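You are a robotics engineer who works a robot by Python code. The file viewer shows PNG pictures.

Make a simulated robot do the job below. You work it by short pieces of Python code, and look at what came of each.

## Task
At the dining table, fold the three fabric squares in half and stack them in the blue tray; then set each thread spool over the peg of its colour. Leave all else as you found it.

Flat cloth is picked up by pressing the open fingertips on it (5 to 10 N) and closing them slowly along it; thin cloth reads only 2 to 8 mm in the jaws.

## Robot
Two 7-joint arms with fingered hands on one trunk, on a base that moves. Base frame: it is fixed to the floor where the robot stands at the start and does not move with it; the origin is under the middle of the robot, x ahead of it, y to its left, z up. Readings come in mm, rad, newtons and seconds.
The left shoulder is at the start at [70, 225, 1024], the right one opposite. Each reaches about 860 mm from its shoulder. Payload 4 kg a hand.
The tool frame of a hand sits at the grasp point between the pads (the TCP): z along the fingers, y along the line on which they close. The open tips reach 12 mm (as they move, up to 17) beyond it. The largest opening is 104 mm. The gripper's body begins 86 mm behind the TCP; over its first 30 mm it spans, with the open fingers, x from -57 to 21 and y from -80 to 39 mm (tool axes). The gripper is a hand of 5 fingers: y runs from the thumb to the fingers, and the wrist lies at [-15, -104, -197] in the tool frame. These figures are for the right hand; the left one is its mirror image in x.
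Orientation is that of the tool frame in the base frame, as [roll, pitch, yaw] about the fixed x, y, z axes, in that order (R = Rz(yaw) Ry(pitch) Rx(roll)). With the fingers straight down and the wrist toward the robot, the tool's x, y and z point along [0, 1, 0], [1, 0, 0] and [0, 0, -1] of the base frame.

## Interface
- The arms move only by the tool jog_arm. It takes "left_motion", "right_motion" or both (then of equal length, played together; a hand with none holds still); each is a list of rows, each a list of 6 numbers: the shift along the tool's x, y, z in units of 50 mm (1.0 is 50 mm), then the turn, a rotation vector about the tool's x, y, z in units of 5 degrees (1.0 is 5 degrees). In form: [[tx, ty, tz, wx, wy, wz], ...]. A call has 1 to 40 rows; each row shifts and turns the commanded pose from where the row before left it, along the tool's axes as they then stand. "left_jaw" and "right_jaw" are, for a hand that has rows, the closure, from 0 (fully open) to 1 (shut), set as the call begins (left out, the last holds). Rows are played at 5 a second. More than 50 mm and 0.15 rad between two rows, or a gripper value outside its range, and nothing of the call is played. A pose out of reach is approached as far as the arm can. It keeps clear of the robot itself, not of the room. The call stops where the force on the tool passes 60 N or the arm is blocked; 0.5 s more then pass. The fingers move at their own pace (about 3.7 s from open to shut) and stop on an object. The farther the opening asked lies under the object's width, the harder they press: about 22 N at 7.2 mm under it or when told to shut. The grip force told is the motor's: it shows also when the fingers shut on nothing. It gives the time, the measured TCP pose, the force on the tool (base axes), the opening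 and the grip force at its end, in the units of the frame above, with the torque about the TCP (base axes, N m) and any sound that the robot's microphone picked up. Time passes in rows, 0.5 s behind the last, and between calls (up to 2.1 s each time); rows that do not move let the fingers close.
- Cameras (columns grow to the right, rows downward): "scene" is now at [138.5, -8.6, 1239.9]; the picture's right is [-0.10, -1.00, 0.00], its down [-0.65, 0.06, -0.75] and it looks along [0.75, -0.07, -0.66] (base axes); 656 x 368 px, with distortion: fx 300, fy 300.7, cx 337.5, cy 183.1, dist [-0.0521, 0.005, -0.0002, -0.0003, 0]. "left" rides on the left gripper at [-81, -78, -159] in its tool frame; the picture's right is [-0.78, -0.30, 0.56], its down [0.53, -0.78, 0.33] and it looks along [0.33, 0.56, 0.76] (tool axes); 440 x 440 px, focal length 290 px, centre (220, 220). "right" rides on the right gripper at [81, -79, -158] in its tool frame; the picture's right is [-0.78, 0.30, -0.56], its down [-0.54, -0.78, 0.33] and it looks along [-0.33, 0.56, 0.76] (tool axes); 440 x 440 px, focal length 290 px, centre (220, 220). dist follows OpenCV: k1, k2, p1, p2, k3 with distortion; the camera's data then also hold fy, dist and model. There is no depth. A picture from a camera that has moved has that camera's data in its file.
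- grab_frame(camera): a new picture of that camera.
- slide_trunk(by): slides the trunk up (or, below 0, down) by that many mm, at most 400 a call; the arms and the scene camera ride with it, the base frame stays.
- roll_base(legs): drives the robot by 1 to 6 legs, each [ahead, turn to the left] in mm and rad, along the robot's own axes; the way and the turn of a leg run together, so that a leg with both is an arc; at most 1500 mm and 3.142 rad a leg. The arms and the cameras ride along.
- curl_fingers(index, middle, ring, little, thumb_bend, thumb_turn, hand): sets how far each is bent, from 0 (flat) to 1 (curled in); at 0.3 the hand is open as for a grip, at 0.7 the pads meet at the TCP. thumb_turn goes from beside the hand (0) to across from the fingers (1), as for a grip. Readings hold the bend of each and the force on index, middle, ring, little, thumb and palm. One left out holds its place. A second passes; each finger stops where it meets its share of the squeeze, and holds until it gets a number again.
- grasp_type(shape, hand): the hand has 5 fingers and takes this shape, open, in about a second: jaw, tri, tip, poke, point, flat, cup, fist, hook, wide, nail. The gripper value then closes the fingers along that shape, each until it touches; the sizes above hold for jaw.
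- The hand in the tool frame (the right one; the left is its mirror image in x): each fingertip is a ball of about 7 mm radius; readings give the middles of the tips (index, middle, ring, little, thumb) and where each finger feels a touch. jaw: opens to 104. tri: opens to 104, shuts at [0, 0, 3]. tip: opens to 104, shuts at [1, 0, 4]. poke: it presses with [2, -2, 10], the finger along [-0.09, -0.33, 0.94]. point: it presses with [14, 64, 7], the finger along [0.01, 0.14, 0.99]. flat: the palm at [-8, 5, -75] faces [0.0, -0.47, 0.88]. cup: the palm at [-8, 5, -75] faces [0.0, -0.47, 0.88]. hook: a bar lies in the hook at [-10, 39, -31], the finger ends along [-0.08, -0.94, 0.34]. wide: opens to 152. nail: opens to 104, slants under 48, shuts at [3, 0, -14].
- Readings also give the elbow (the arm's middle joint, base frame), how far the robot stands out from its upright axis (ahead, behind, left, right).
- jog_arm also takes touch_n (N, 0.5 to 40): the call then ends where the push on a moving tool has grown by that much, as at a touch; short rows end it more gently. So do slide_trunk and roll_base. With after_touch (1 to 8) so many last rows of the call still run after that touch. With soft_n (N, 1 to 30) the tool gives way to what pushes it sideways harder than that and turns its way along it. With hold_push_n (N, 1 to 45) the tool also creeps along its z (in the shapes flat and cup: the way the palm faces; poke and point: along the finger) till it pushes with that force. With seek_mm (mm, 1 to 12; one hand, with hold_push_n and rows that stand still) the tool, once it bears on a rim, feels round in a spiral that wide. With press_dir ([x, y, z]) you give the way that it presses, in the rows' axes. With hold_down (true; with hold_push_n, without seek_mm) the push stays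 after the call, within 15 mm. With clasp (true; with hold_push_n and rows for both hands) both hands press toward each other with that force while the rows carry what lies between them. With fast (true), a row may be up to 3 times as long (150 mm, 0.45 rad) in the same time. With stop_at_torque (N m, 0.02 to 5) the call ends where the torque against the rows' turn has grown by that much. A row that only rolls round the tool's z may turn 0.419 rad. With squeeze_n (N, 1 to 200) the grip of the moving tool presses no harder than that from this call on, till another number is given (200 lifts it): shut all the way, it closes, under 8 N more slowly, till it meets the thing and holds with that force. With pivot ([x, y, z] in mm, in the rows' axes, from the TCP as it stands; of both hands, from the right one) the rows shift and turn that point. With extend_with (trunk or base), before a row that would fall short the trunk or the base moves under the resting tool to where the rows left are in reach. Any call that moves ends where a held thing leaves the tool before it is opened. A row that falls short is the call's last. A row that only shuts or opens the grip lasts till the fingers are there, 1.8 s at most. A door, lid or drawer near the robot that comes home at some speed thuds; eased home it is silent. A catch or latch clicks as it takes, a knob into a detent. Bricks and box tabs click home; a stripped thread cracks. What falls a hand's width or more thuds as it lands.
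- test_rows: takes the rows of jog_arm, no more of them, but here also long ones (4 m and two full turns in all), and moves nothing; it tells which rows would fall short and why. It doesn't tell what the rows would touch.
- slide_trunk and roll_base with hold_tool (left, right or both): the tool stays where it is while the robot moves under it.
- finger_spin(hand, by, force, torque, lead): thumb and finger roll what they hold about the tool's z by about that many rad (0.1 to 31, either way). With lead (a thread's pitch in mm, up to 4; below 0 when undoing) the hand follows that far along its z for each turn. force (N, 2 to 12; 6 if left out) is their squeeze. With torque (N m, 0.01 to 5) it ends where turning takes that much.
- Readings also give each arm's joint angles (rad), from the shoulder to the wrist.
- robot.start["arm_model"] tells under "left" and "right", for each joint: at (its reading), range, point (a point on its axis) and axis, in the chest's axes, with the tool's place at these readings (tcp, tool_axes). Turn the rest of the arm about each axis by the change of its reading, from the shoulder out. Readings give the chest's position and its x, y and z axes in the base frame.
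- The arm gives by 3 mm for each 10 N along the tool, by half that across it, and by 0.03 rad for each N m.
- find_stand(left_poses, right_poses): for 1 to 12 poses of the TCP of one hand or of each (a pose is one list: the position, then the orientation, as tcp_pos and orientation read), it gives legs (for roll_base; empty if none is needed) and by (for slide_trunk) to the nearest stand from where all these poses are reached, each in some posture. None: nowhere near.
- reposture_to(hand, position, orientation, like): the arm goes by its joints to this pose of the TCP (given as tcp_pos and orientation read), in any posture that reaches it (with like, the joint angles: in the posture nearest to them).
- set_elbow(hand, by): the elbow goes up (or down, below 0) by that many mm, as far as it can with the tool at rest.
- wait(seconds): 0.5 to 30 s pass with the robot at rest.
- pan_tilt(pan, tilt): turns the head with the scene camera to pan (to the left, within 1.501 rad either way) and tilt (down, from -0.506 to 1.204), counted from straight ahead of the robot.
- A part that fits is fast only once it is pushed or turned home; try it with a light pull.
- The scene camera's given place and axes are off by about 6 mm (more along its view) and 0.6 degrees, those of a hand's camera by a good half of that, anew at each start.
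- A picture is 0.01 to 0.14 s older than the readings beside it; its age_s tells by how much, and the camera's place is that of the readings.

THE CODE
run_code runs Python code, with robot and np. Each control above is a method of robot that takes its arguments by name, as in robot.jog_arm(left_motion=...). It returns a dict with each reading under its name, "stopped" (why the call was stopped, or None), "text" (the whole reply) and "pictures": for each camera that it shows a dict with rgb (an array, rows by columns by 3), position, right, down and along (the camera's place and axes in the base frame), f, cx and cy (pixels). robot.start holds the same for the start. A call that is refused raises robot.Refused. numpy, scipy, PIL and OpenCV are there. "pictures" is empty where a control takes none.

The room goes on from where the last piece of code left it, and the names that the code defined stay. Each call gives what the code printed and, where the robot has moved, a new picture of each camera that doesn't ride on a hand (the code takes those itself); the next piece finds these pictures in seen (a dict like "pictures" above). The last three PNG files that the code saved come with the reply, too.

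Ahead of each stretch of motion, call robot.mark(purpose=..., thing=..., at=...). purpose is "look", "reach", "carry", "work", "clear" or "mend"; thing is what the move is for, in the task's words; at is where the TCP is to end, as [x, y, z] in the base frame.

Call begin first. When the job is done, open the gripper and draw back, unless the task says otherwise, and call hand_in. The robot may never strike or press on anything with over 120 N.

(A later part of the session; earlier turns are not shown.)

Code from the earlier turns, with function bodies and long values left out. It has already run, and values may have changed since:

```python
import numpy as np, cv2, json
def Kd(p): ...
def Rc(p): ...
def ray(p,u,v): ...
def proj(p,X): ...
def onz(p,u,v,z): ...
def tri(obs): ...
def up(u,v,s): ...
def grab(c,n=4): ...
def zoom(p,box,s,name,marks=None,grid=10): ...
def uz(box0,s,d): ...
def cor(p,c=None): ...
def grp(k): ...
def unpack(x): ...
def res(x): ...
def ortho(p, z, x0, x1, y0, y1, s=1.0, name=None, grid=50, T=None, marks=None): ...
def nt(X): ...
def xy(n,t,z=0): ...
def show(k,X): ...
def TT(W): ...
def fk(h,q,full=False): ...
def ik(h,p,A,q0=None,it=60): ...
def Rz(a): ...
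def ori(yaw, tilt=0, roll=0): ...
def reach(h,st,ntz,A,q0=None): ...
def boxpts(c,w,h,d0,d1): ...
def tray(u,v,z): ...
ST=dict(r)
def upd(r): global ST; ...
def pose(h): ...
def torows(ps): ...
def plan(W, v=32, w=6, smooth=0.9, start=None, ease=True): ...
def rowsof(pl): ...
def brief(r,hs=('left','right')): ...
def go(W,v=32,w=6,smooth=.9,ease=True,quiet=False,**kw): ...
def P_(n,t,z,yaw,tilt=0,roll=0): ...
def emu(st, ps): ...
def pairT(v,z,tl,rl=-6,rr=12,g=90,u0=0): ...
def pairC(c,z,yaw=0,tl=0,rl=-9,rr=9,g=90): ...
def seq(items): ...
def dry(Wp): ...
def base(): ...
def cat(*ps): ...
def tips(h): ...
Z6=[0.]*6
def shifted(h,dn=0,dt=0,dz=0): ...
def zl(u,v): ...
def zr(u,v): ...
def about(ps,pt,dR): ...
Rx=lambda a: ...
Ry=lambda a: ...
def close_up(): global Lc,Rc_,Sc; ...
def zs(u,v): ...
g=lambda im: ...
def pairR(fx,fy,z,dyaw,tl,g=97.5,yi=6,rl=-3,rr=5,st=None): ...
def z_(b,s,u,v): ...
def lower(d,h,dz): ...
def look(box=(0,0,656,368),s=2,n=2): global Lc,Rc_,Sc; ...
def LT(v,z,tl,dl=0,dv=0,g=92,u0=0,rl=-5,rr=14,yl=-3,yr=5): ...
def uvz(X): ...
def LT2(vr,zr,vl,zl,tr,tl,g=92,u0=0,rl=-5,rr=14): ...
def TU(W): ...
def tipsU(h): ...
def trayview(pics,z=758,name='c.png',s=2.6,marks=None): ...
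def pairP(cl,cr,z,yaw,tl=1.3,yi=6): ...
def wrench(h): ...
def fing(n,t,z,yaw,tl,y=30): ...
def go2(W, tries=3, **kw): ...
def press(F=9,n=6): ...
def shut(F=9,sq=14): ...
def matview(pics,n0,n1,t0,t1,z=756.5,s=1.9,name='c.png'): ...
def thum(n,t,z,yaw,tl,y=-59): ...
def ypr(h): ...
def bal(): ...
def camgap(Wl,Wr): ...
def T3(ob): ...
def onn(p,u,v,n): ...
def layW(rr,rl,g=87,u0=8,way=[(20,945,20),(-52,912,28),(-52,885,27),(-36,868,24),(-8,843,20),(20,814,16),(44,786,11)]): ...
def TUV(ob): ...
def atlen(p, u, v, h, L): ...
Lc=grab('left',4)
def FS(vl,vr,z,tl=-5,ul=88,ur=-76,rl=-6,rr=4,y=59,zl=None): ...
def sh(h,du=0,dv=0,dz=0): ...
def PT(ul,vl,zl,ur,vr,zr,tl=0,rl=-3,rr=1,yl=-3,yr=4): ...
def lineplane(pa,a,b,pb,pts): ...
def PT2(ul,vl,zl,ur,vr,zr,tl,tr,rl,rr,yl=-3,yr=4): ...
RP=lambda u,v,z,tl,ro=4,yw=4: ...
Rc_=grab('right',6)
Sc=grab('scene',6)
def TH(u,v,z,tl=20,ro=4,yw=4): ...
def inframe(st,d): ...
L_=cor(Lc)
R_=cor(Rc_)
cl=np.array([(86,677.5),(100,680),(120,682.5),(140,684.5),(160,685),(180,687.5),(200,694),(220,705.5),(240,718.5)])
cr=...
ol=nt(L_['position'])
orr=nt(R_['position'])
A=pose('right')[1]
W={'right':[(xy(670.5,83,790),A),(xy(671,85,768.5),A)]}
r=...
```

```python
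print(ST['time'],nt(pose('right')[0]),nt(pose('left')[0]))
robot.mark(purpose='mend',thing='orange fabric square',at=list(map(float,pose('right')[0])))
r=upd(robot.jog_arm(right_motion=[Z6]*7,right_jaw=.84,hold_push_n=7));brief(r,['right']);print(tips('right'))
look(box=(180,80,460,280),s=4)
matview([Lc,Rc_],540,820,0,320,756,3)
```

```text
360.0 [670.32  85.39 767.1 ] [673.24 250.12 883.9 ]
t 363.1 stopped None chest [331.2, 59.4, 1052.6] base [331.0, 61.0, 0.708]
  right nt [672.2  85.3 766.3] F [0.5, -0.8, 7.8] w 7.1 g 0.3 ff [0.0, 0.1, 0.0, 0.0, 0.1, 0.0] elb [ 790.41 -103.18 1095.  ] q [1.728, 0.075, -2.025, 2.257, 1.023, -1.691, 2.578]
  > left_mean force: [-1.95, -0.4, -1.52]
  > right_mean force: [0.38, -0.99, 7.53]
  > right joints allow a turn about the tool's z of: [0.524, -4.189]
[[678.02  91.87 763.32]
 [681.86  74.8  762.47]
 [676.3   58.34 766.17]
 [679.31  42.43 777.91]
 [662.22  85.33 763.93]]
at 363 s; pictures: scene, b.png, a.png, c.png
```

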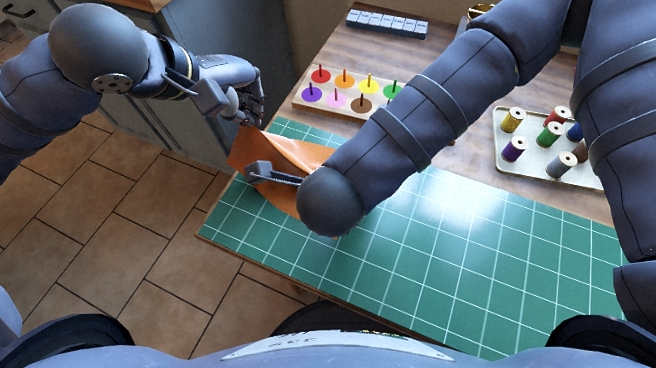

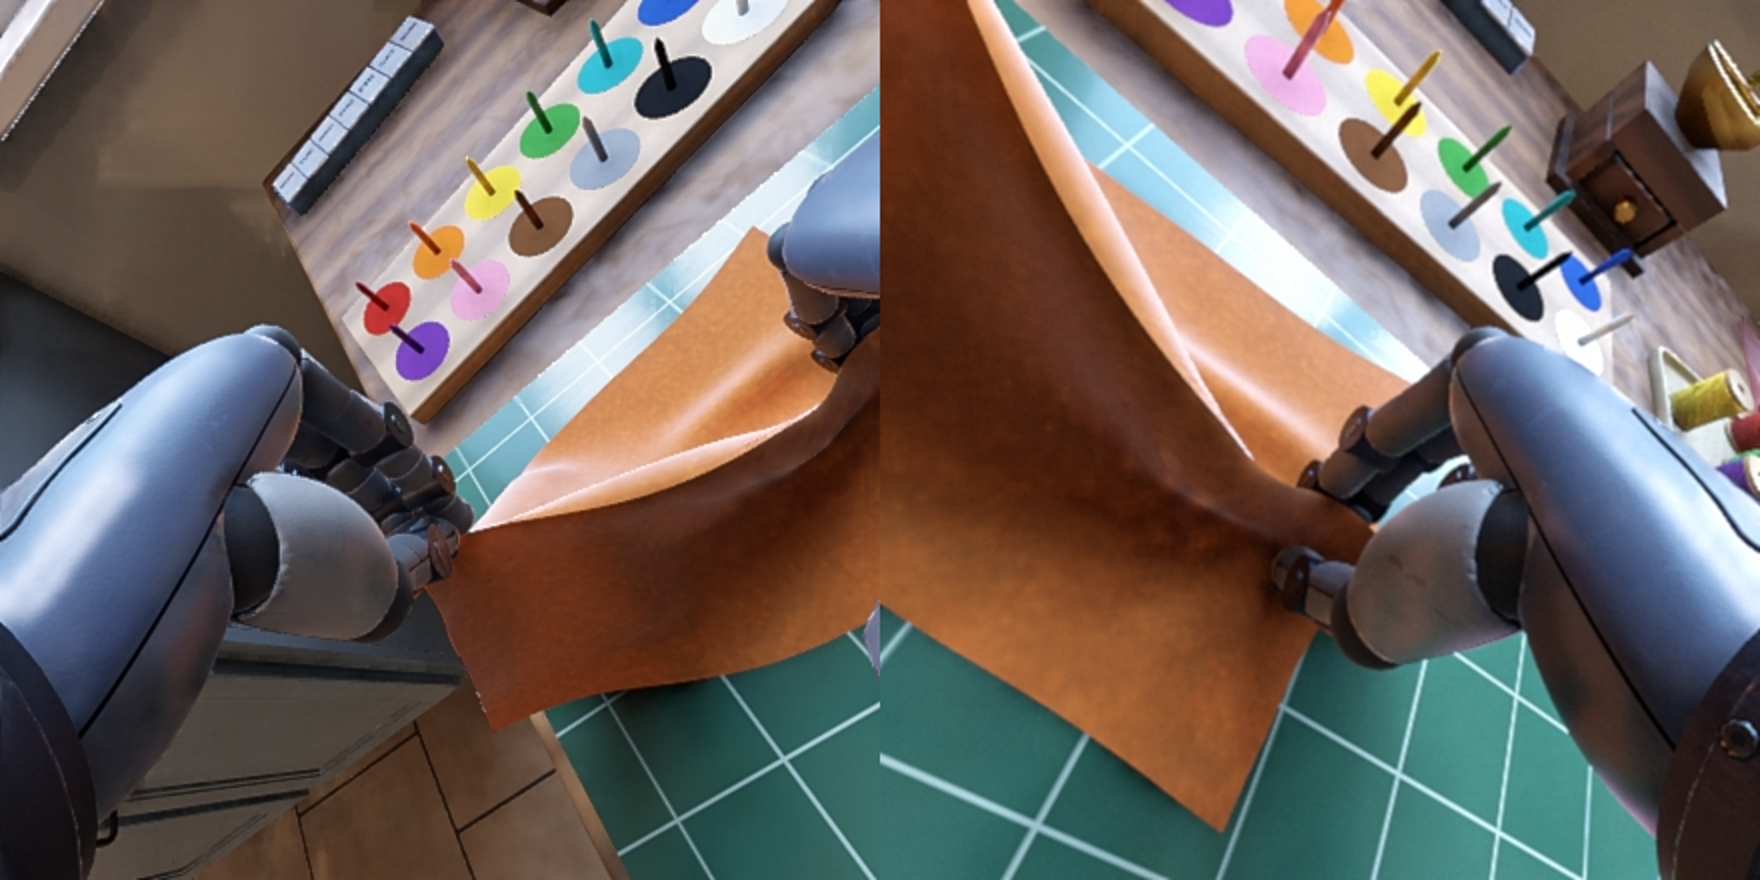

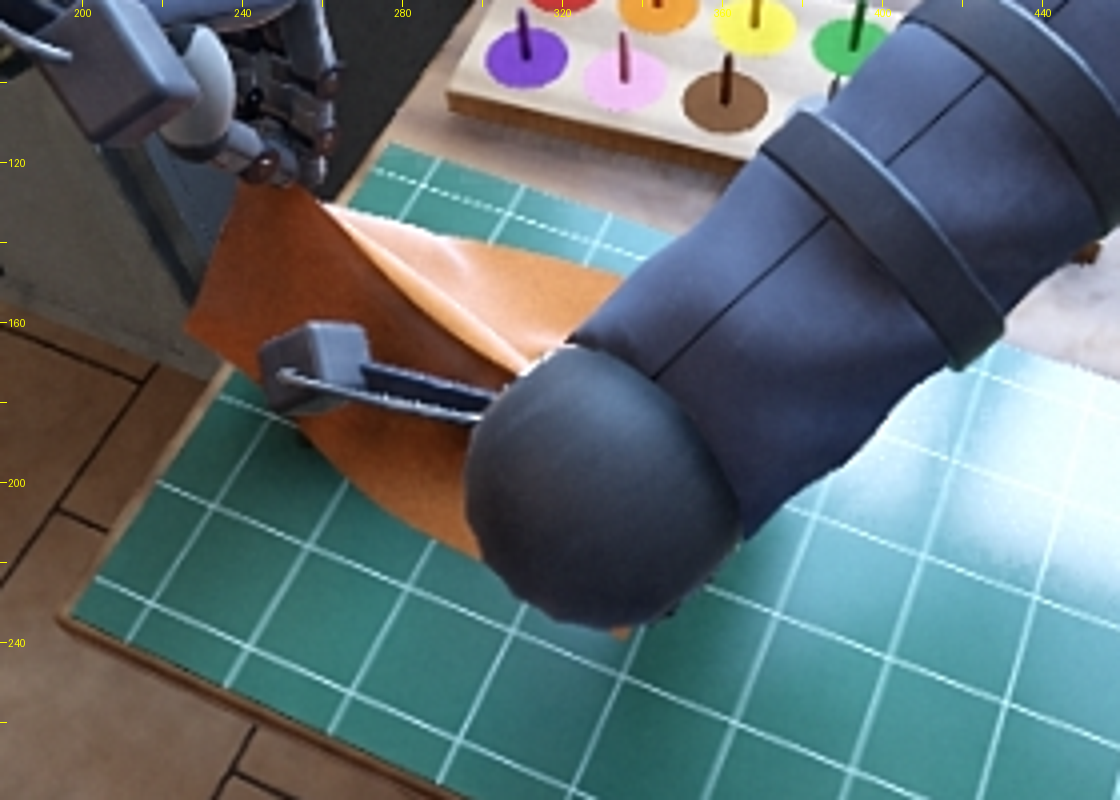

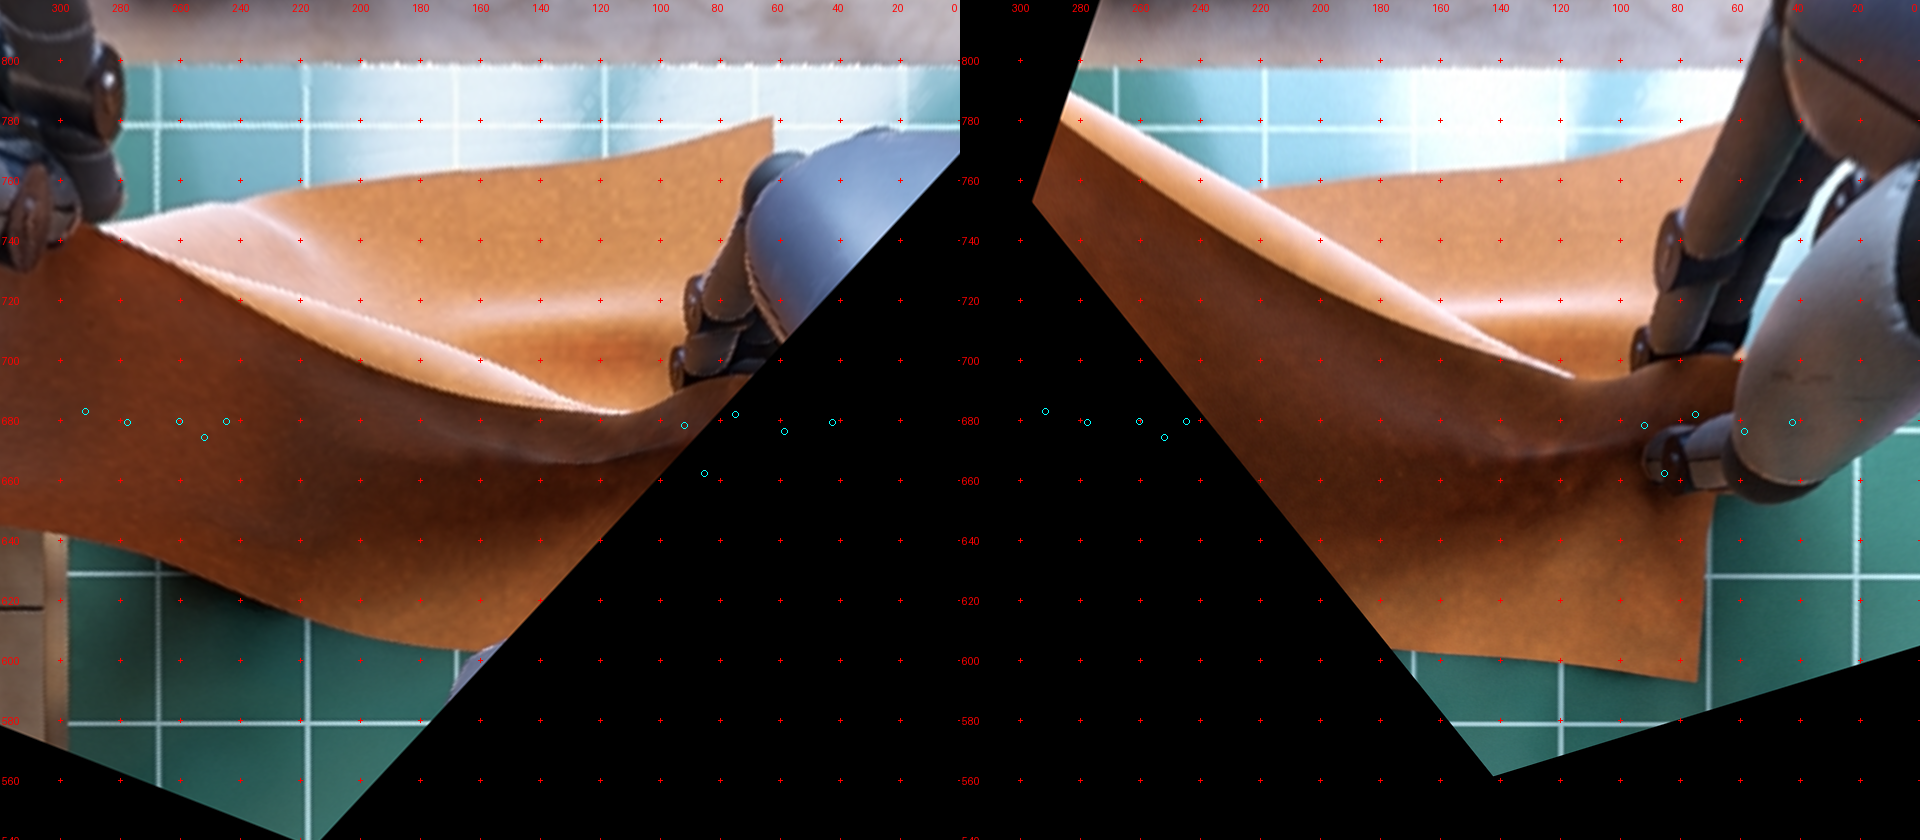

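```python
c=T3([(cor(Lc),246,364),(cor(Sc),226.2,161.5)]);print('near left corner',c)
g=tips('left')[4];print(g,np.linalg.norm(c-g),tips('left'))
print(wrench('right'))
zoom(Lc,(160,200,320,380),6,'a.png',grid=20)
zoom(Rc_,(140,180,300,340),6,'b.png',grid=20)
```

```text
near left corner [638.1 307.4 794.3]
[674.12 251.74 884.22] 111.71599170150203 [[679.46 244.64 879.71]
 [679.52 260.28 881.31]
 [679.27 277.38 883.7 ]
 [682.67 291.52 895.75]
 [674.12 251.74 884.22]]
(array([-0.87,  0.38, -7.8 ]), array([-0.22, -0.  ,  0.05]))
at 363 s; pictures: a.png, b.png
```

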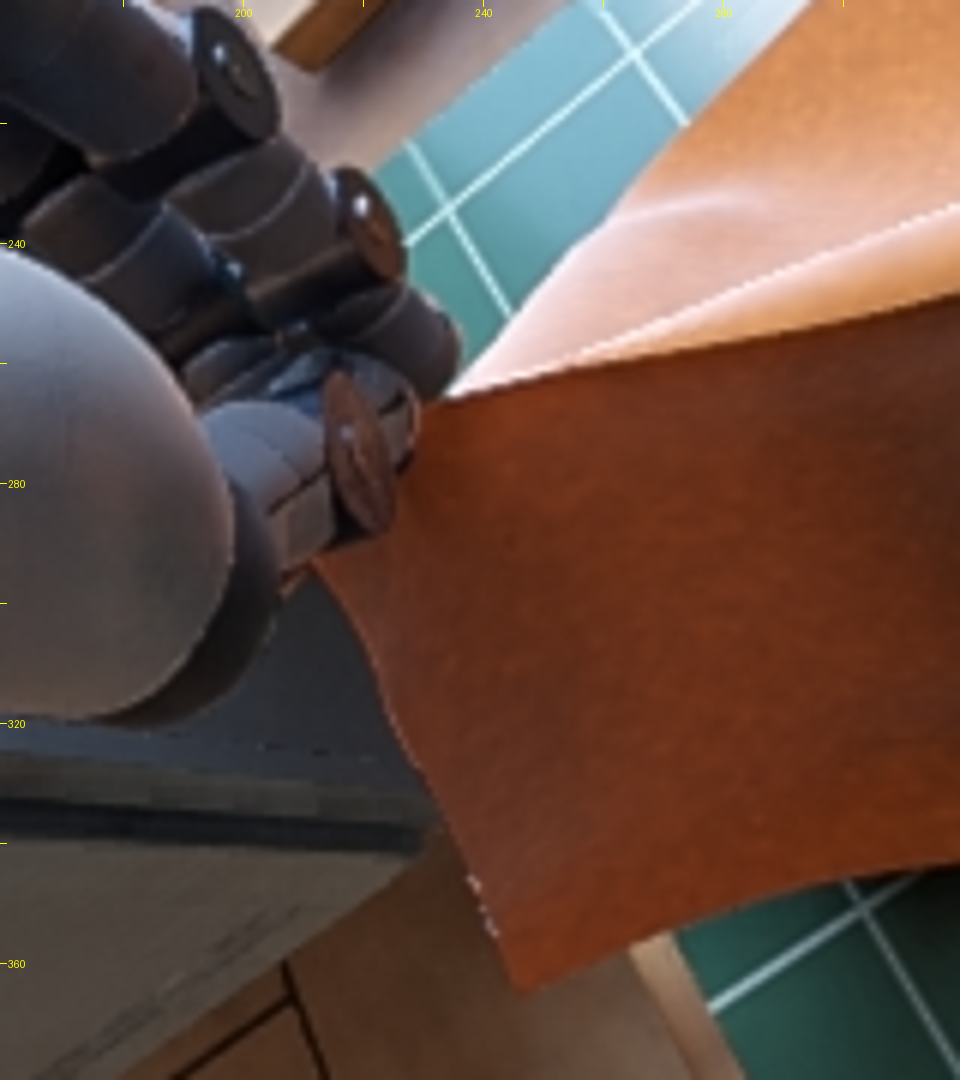

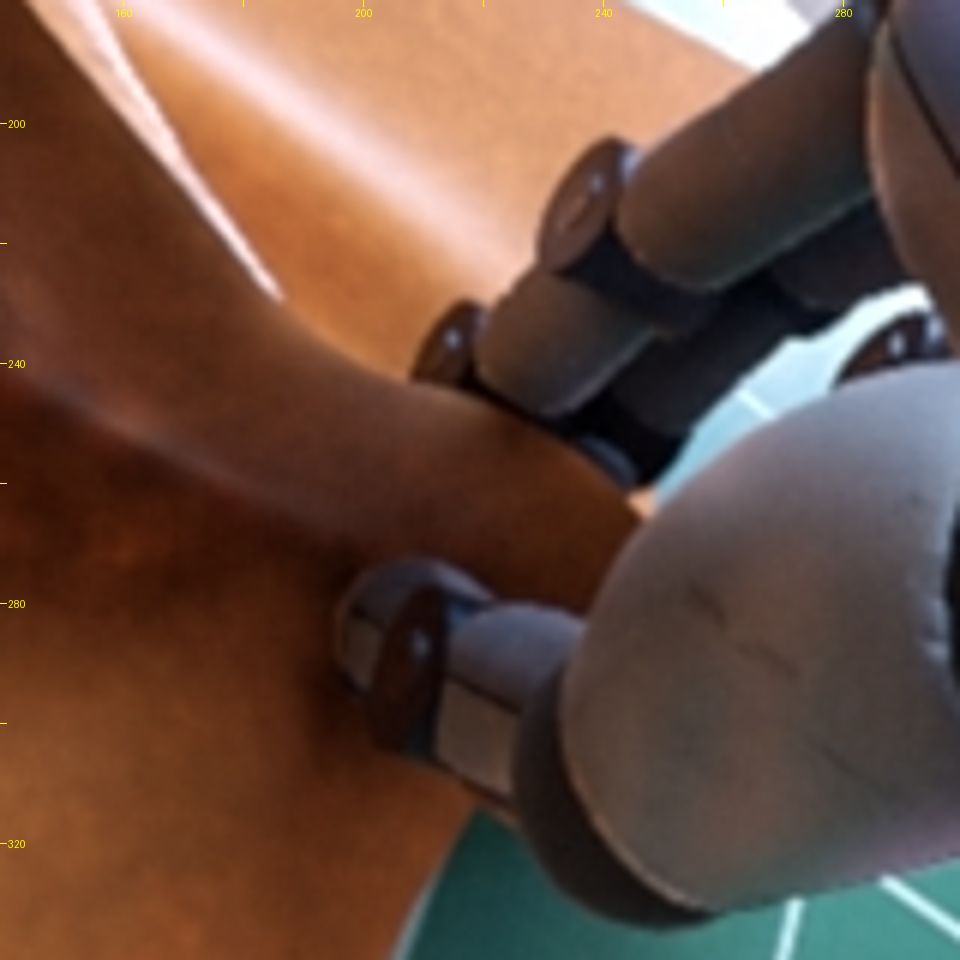

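```python
W={'right':[shifted('right',0,1,13)]}
robot.mark(purpose='mend',thing='orange fabric square',at=list(map(float,W['right'][-1][0])))
r=go2(W,v=7);brief(r,['right'])
for i in range(3):
    r=upd(robot.jog_arm(right_motion=[Z6]*5,right_jaw=1,squeeze_n=14));brief(r,['right'])
    if not r['stopped']: break
print(ST['right_fingertips'])
look(box=(180,80,460,280),s=4)
```

```text
stopped in row 3 (right hand): the held thing left the tool; the commanded pose is now the measured one
t 365.0 stopped None chest [331.3, 59.6, 1052.6] base [331.0, 61.0, 0.708]
  right nt [672.1  86.4 779.7] F [-0.3, -1.9, -1.7] w 17.3 g 0.0 ff [0.0, 0.0, 0.0, 0.0, 0.1, 0.0] elb [ 790.13 -107.3  1103.  ] q [1.749, 0.087, -1.988, 2.267, 1.059, -1.702, 2.557]
  > right joints allow a turn about the tool's z of: [0.524, -1.92]
t 367.4 stopped None chest [331.3, 59.6, 1052.6] base [331.0, 60.9, 0.708]
  right nt [672.1  86.4 779.5] F [0.4, -1.3, -1.6] w 0.0 g 13.9 ff [0.0, 0.0, 0.0, 0.1, 0.1, 0.1] elb [ 790.13 -107.3  1103.  ] q [1.749, 0.086, -1.988, 2.265, 1.059, -1.702, 2.557]
  > left_mean force: [-2.29, -0.58, -1.46]
  > right_mean force: [0.17, -1.72, -1.61]
  > right joints allow a turn about the tool's z of: [0.524, -1.92]
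[[5.2, 0.0, 2.5], [-11.0, 1.2, 5.0], [-28.1, -0.5, 1.8], [-42.6, 2.6, -12.1], [-0.8, -11.1, 3.5]]
at 367 s; pictures: scene, b.png, a.png
```

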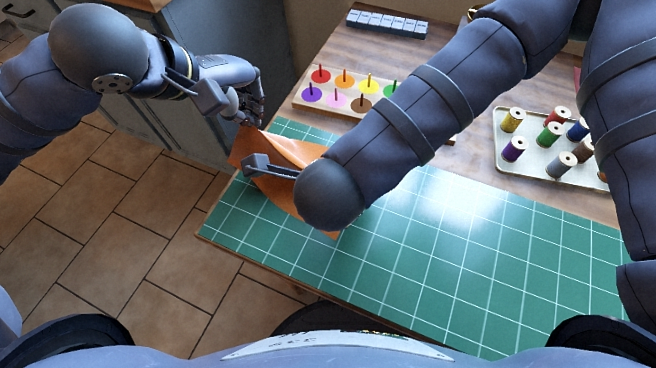

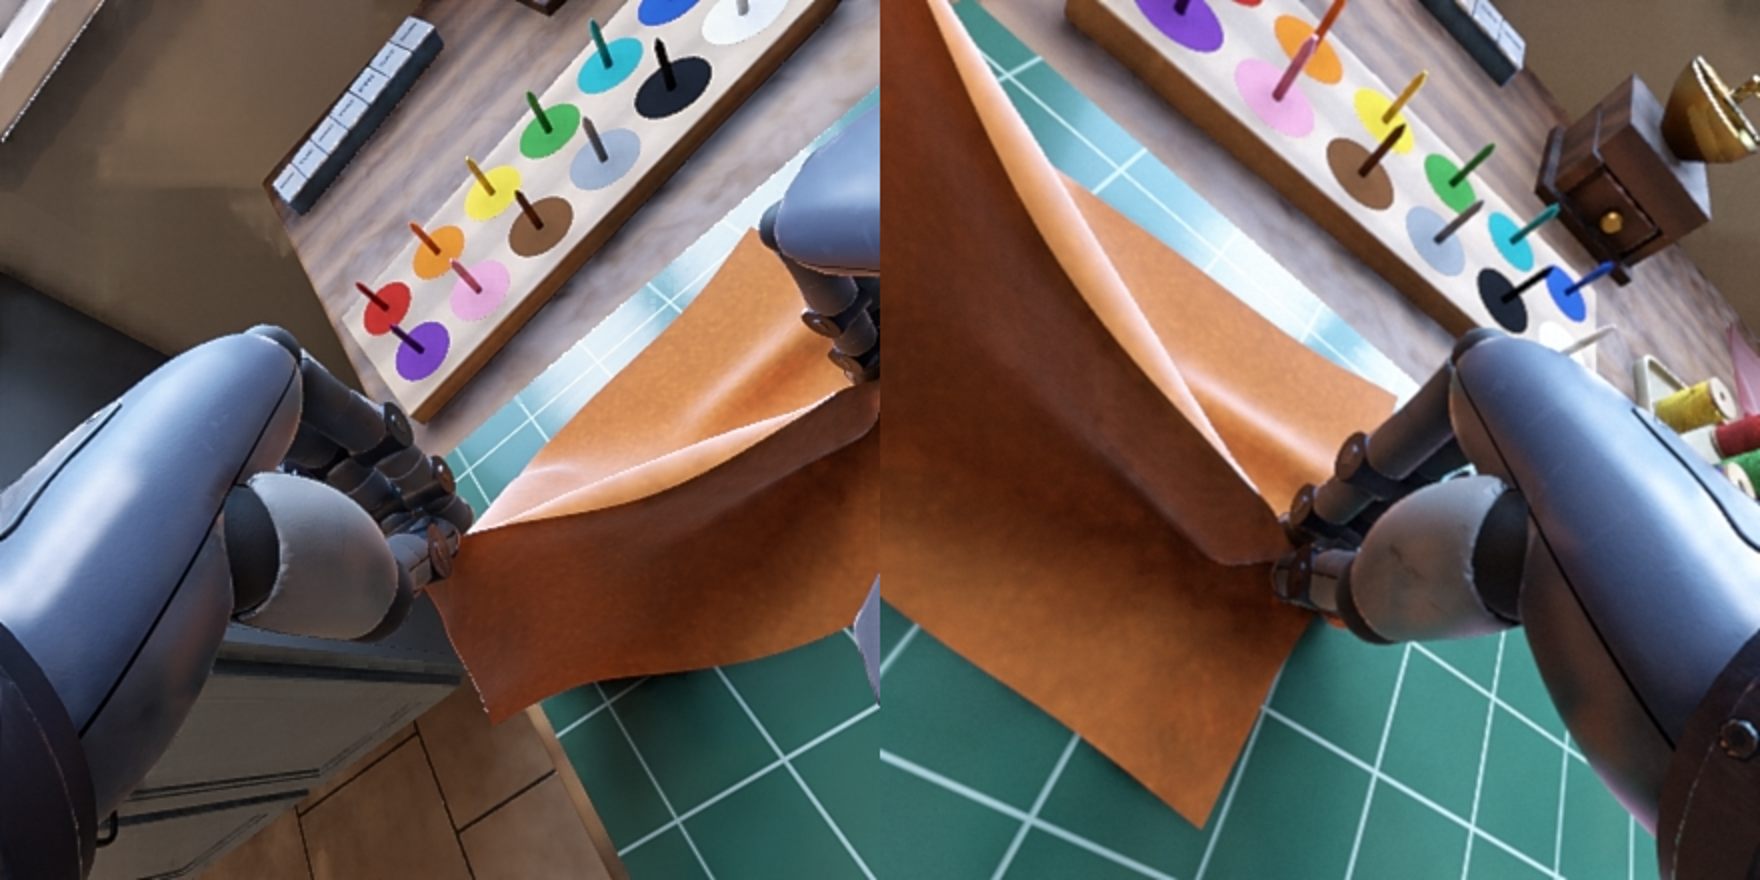

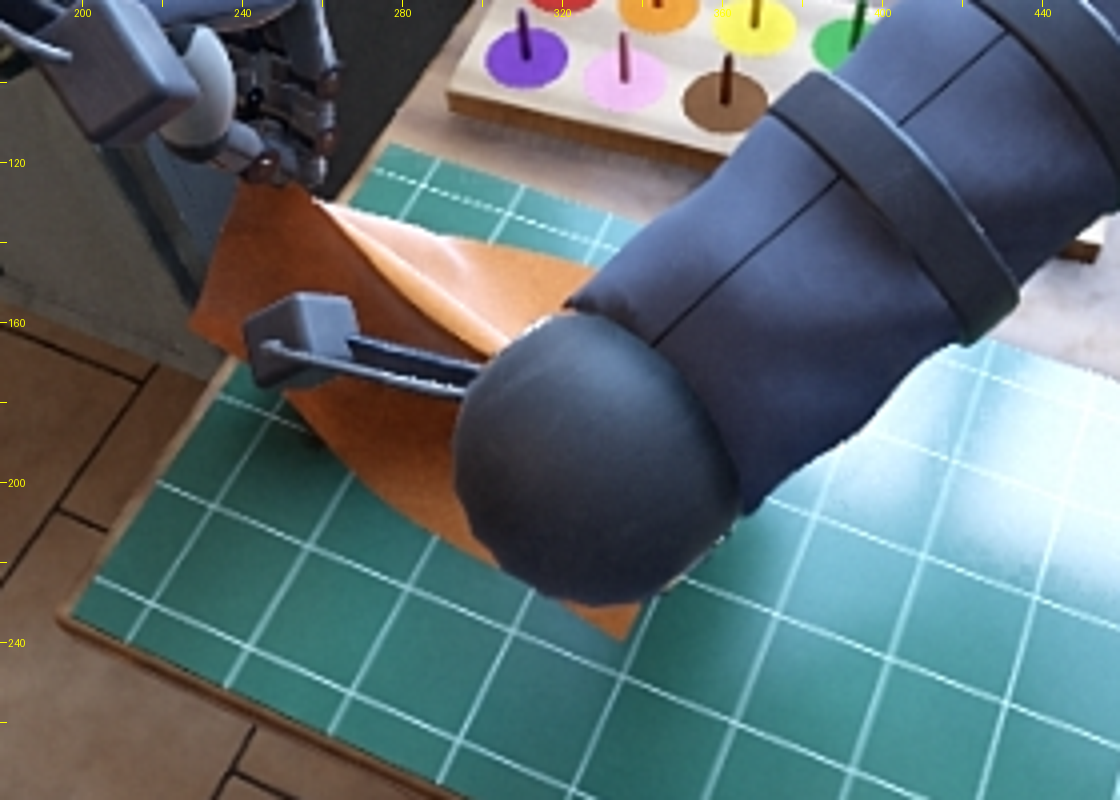

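```python
A=pose('right')[1]
W={'right':[(xy(672,80,812),A),(xy(672,70,850),A)]}
r=dry(W)
if 'every row' in r['text']:
    robot.mark(purpose='work',thing='orange fabric square',at=list(map(float,W['right'][-1][0])))
    r=go(W,v=[8,12]);print(ST['right_fingertips'])
    look(box=(180,80,460,280),s=4)
```

```text
['every row is in reach']
t 369.7 stopped None chest [331.4, 59.5, 1052.2] base [331.0, 60.9, 0.708]
  right nt [671.9  70.  850.2] F [0.5, 0.8, -0.2] w 0.0 g 14.1 ff [0.1, 0.1, 0.0, 0.0, 0.0, 0.1] elb [ 789.2  -139.56 1150.  ] q [1.89, 0.18, -1.82, 2.358, 1.248, -1.747, 2.491]
  > right joints allow a turn about the tool's z of: [0.524, -1.571]
[[5.2, 0.0, 2.5], [-11.0, 1.2, 5.0], [-28.1, -0.5, 1.8], [-42.6, 2.6, -12.1], [-0.8, -11.1, 3.5]]
at 370 s; pictures: scene, b.png, a.png
```

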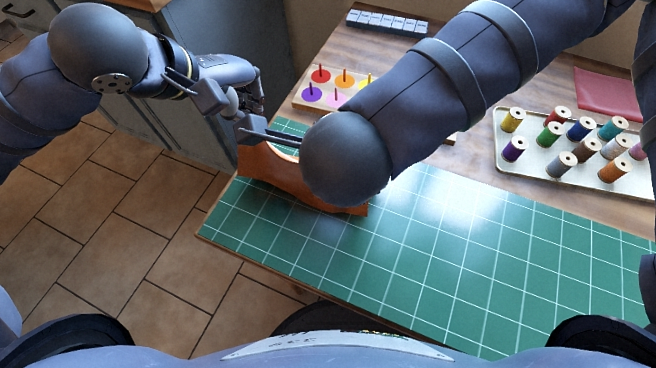

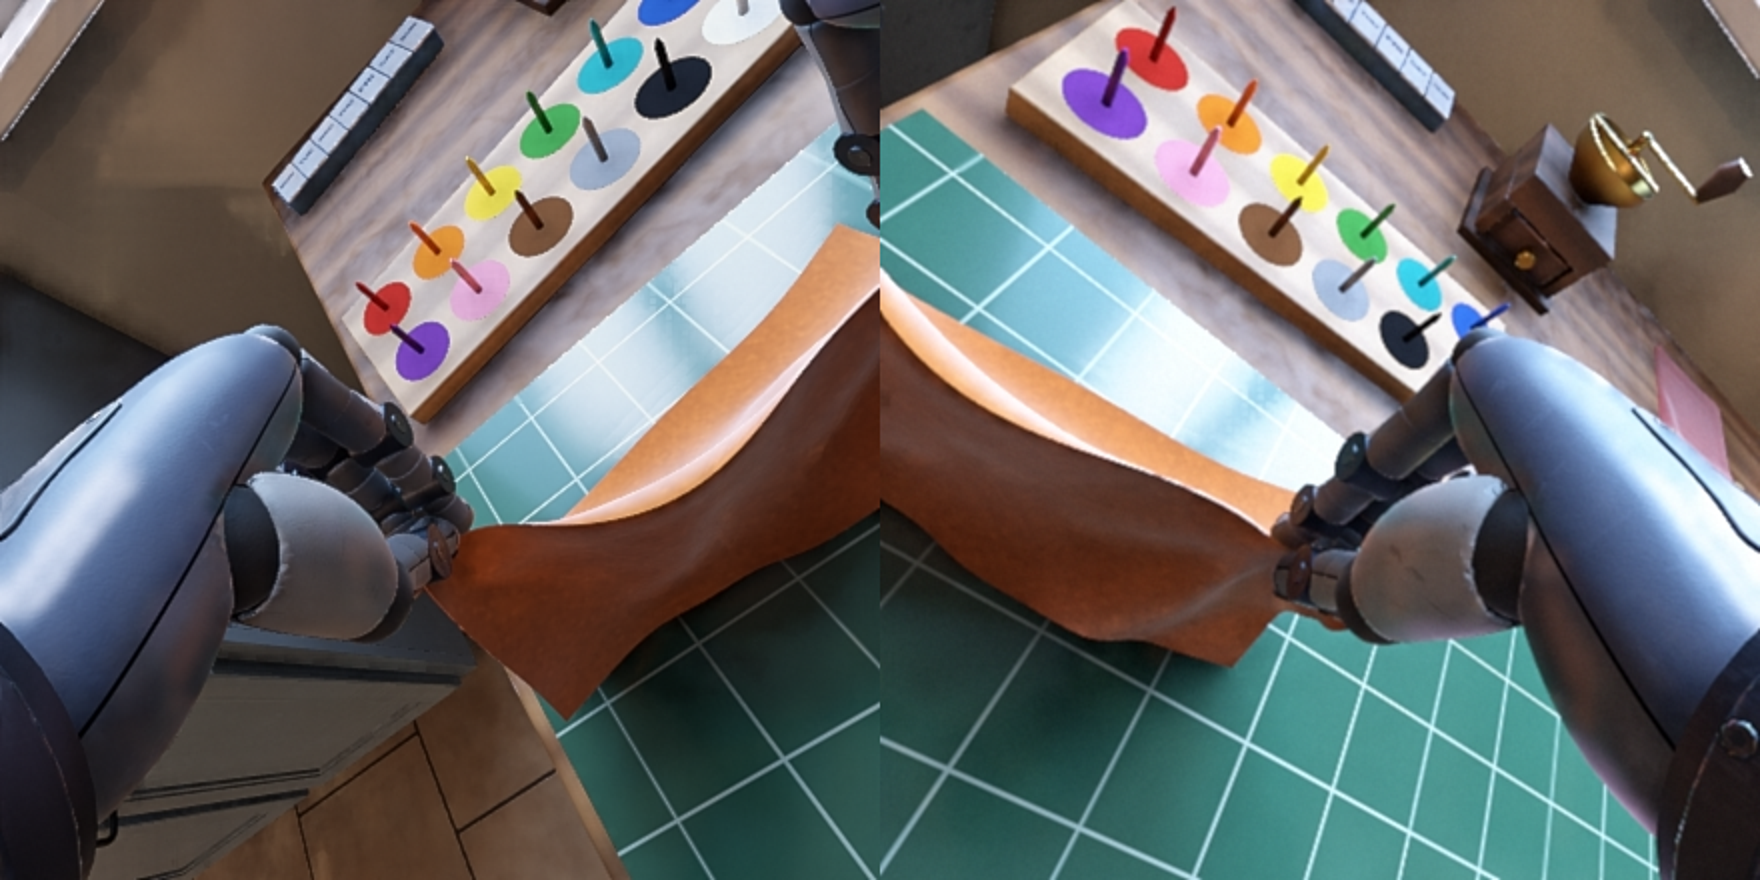

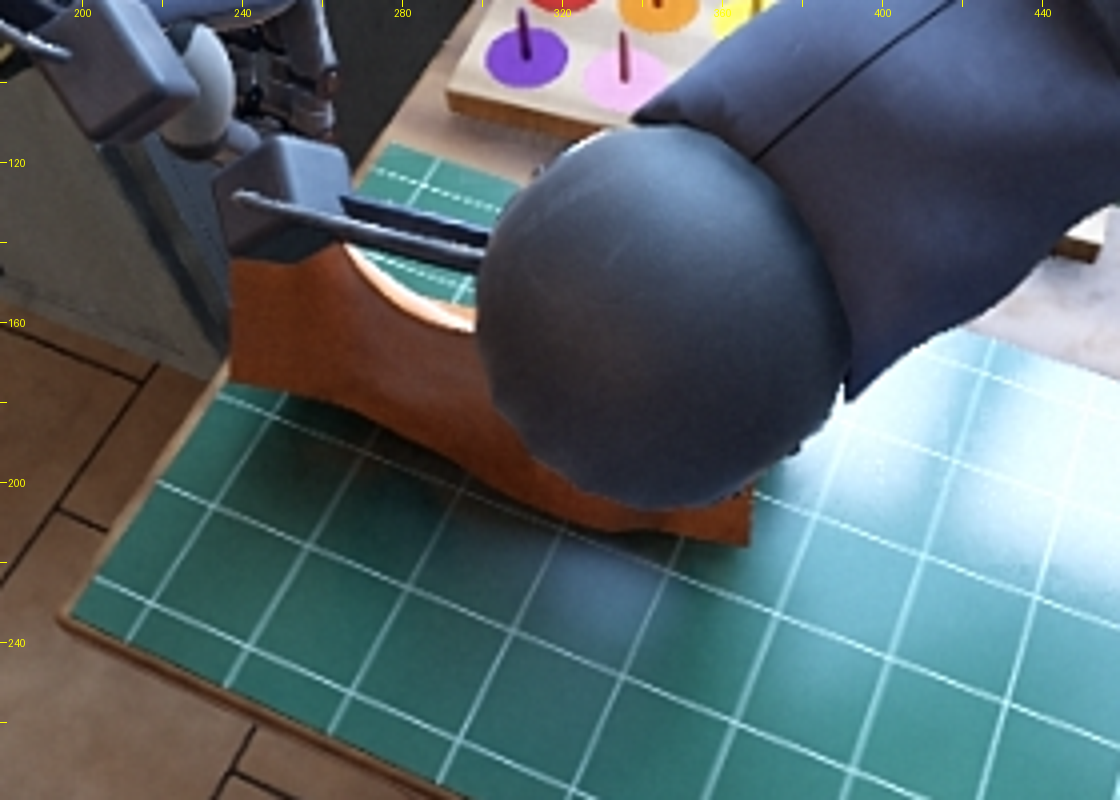

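```python
print(ypr('left'),ypr('right'))
p1=pairR(400,57,905,-25,3,g=93,yi=6,rl=-2,rr=2)
p2=pairR(445,72,955,-26,6,g=93.5,yi=5,rl=-4,rr=4)
for p in (p1,p2):
    p['left']=(p['left'][0]+np.array([0,0,6.]),p['left'][1]); print(camgap(p['left'],p['right']),nt(p['left'][0]),nt(p['right'][0]))
W=cat(p1,p2)
r=dry(W)
if 'every row' in r['text']:
    robot.mark(purpose='carry',thing='orange fabric square',at=list(map(float,W['right'][-1][0])))
    r=go(W,v=[14,18]);print(ST['left_fingertips'],ST['right_fingertips'])
    look()
```

```text
(np.float64(-8.04), np.float64(1.01), np.float64(0.11)) (np.float64(4.16), np.float64(1.41), np.float64(0.29))
(np.float64(54.6), array([ 3.1, 54.1,  7.1])) [684.38 256.53 911.  ] [676.98  70.68 905.  ]
(np.float64(65.0), array([ 4.6, 64.5,  7.1])) [721.75 288.17 961.  ] [711.05 101.47 955.  ]
    ['every row is in reach']
t 372.2 stopped None chest [331.3, 59.6, 1052.9] base [331.0, 60.9, 0.708]
  left nt [721.4 288.  961.8] F [-2.1, -1.2, -2.3] w 1.7 g 13.9 ff [0.0, 0.0, 0.0, 0.0, 0.0, 0.1] elb [396.78 501.54 985.  ] q [1.176, 0.916, -0.756, 2.155, 1.281, -1.443, 0.553]
  right nt [711.2 101.  955.3] F [-0.2, 0.4, -0.5] w 0.0 g 14.0 ff [0.0, 0.0, 0.1, 0.0, 0.0, 0.1] elb [ 767.09 -172.36 1217.  ] q [2.108, 0.246, -1.688, 2.217, 1.396, -1.737, 2.304]
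  > left joints allow a turn about the tool's z of: [3.491, -2.967]
  > right joints allow a turn about the tool's z of: [1.571, -4.887]
[[-4.9, 7.0, 4.3], [10.6, 4.9, 2.7], [27.5, 2.3, 0.3], [42.0, 3.9, -11.7], [1.4, 0.8, -0.3]] [[5.2, 0.0, 2.5], [-11.0, 1.2, 5.0], [-28.1, -0.5, 1.8], [-42.6, 2.6, -12.1], [-0.8, -11.1, 3.5]]
at 373 s; pictures: scene, b.png, a.png
```

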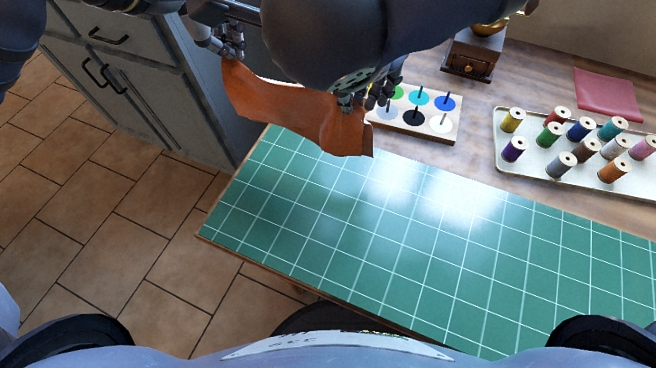

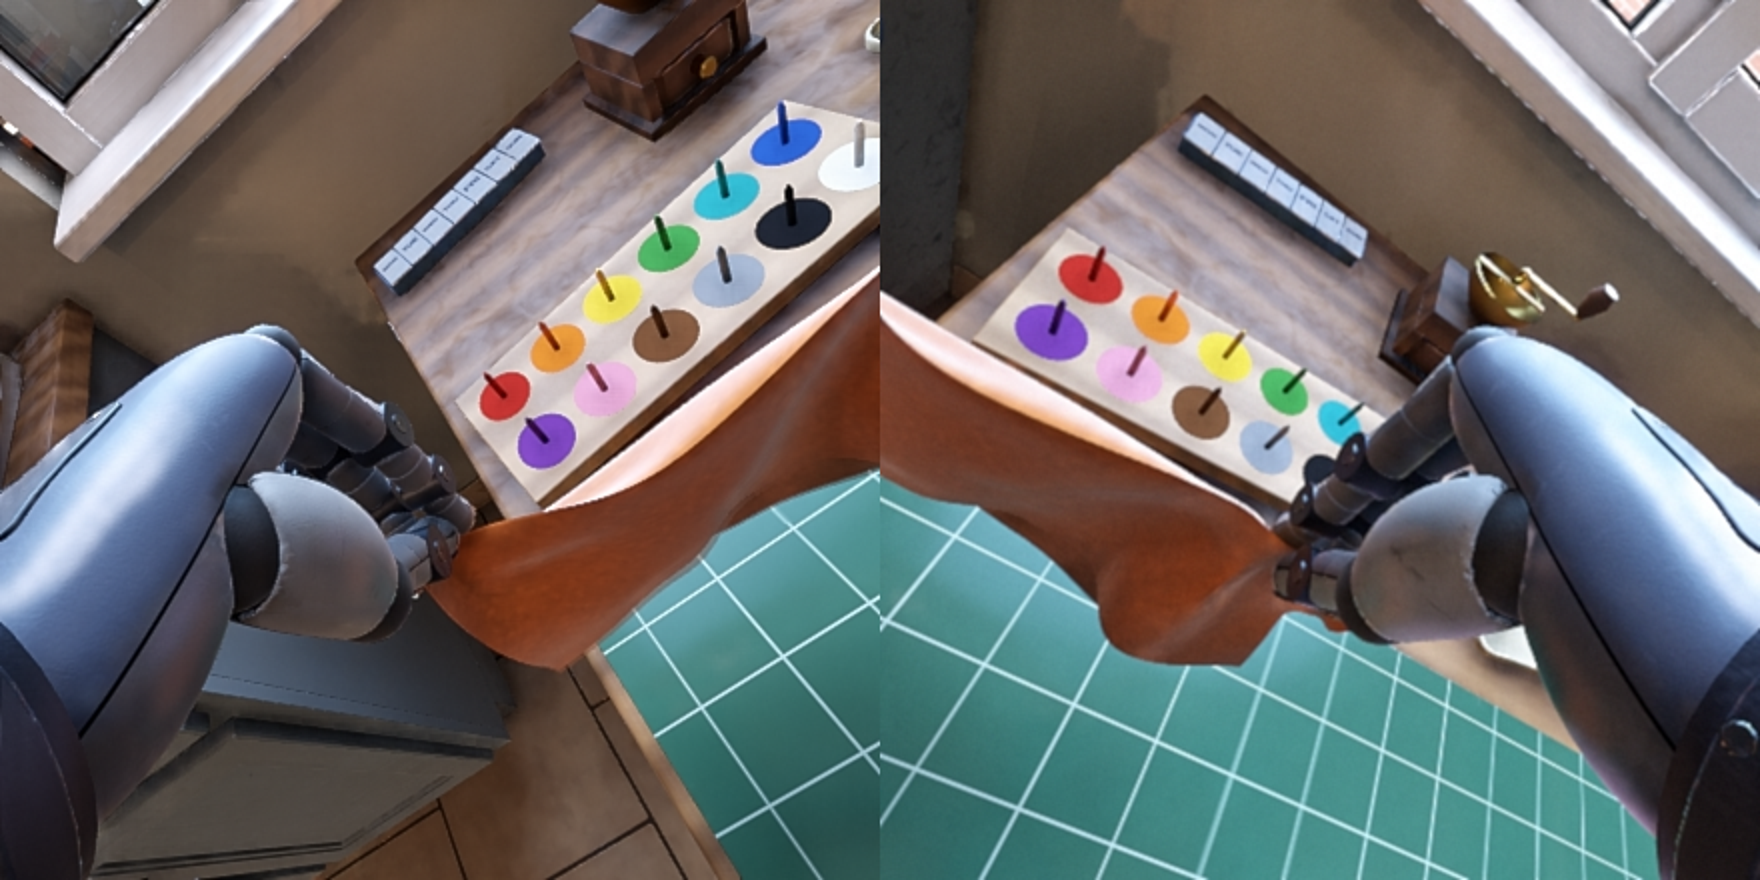

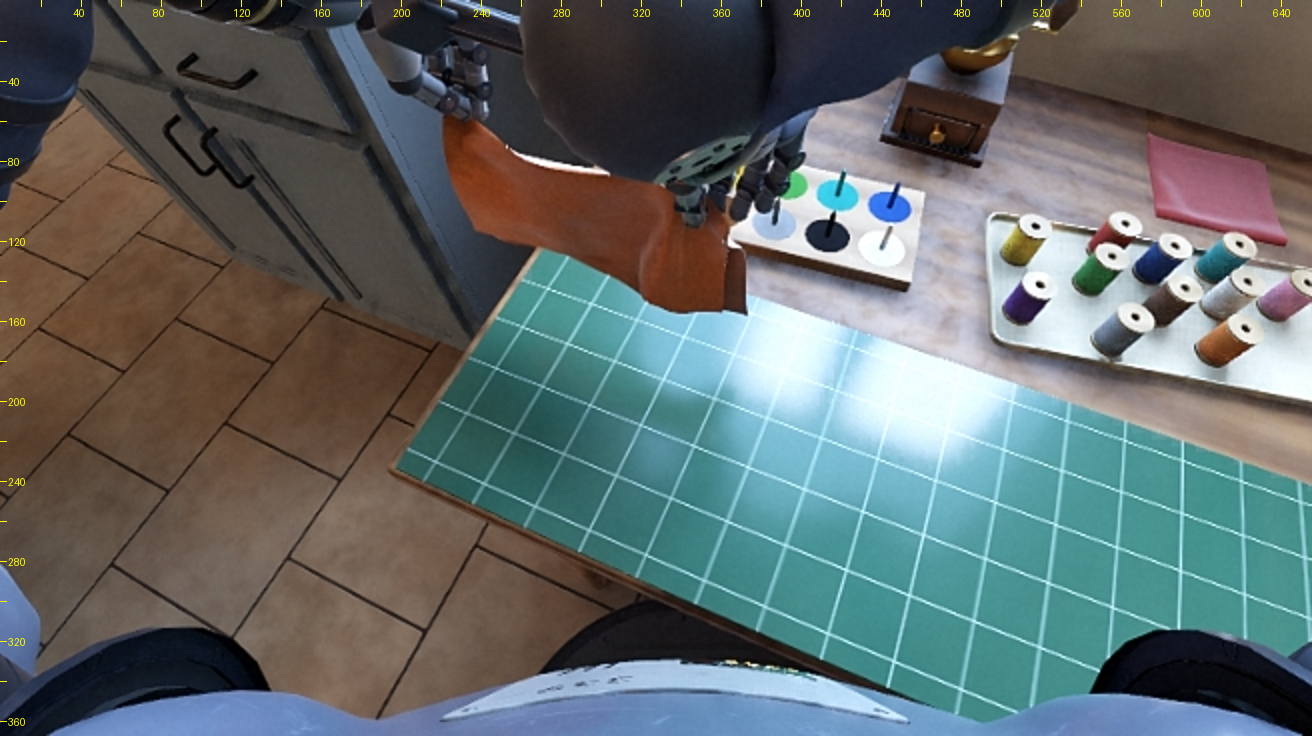

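```python
PEG_L3,PEG_R3,SP_S2=Lc,Rc_,Sc
robot.mark(purpose='carry',thing='orange fabric square',at=list(map(float,xy(520,-480,955))))
r=upd(robot.roll_base(legs=[[0,-1.772]]));brief(r);print(base())
r=upd(robot.pan_tilt(pan=.25,tilt=.7))
print(ST['left_fingertips'],ST['right_fingertips'])
look()
print(uvz(pose('left')[0]),uvz(pose('right')[0]),ypr('left'),ypr('right'))
```

```text
t 376.9 stopped stopped in leg 1: the held thing left the tool; the commanded pose is now the measured one chest [331.8, 60.6, 1052.9] base [330.6, 60.5, -0.296]
  left nt [ 822.9 -194.2  961.1] F [-1.2, 1.4, 0.1] w 3.7 g 13.9 ff [0.0, 0.0, 0.0, 0.0, 0.1, 0.0] elb [829.1  193.22 985.  ] q [1.178, 0.909, -0.759, 2.154, 1.274, -1.447, 0.557]
  right nt [ 658.7 -285.4  955.2] F [-1.2, 0.2, 0.4] w 0.0 g 14.6 ff [0.0, 0.1, 0.0, 0.0, 0.1, 0.1] elb [ 459.07 -479.76 1217.  ] q [2.108, 0.25, -1.688, 2.22, 1.4, -1.74, 2.313]
  > stopped in leg 1: the held thing left the tool; the commanded pose is now the measured one
[333.23 -43.72 -34.8 ]
[[-6.4, 6.7, 4.1], [10.3, 6.2, 4.7], [26.7, 3.4, 0.6], [42.6, 5.7, -11.6], [-0.3, -6.1, 0.7]] [[6.4, 0.5, 3.0], [-11.0, 1.2, 5.0], [-28.1, -0.5, 1.8], [-42.6, 2.6, -12.1], [-0.8, -9.9, 4.1]]
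[ 14.06 531.43 961.3 ] [-124.37  404.77  955.2 ] (np.float64(-65.87), np.float64(5.92), np.float64(-3.69)) (np.float64(-56.26), np.float64(6.21), np.float64(4.09))
at 379 s; pictures: scene, b.png, a.png
```

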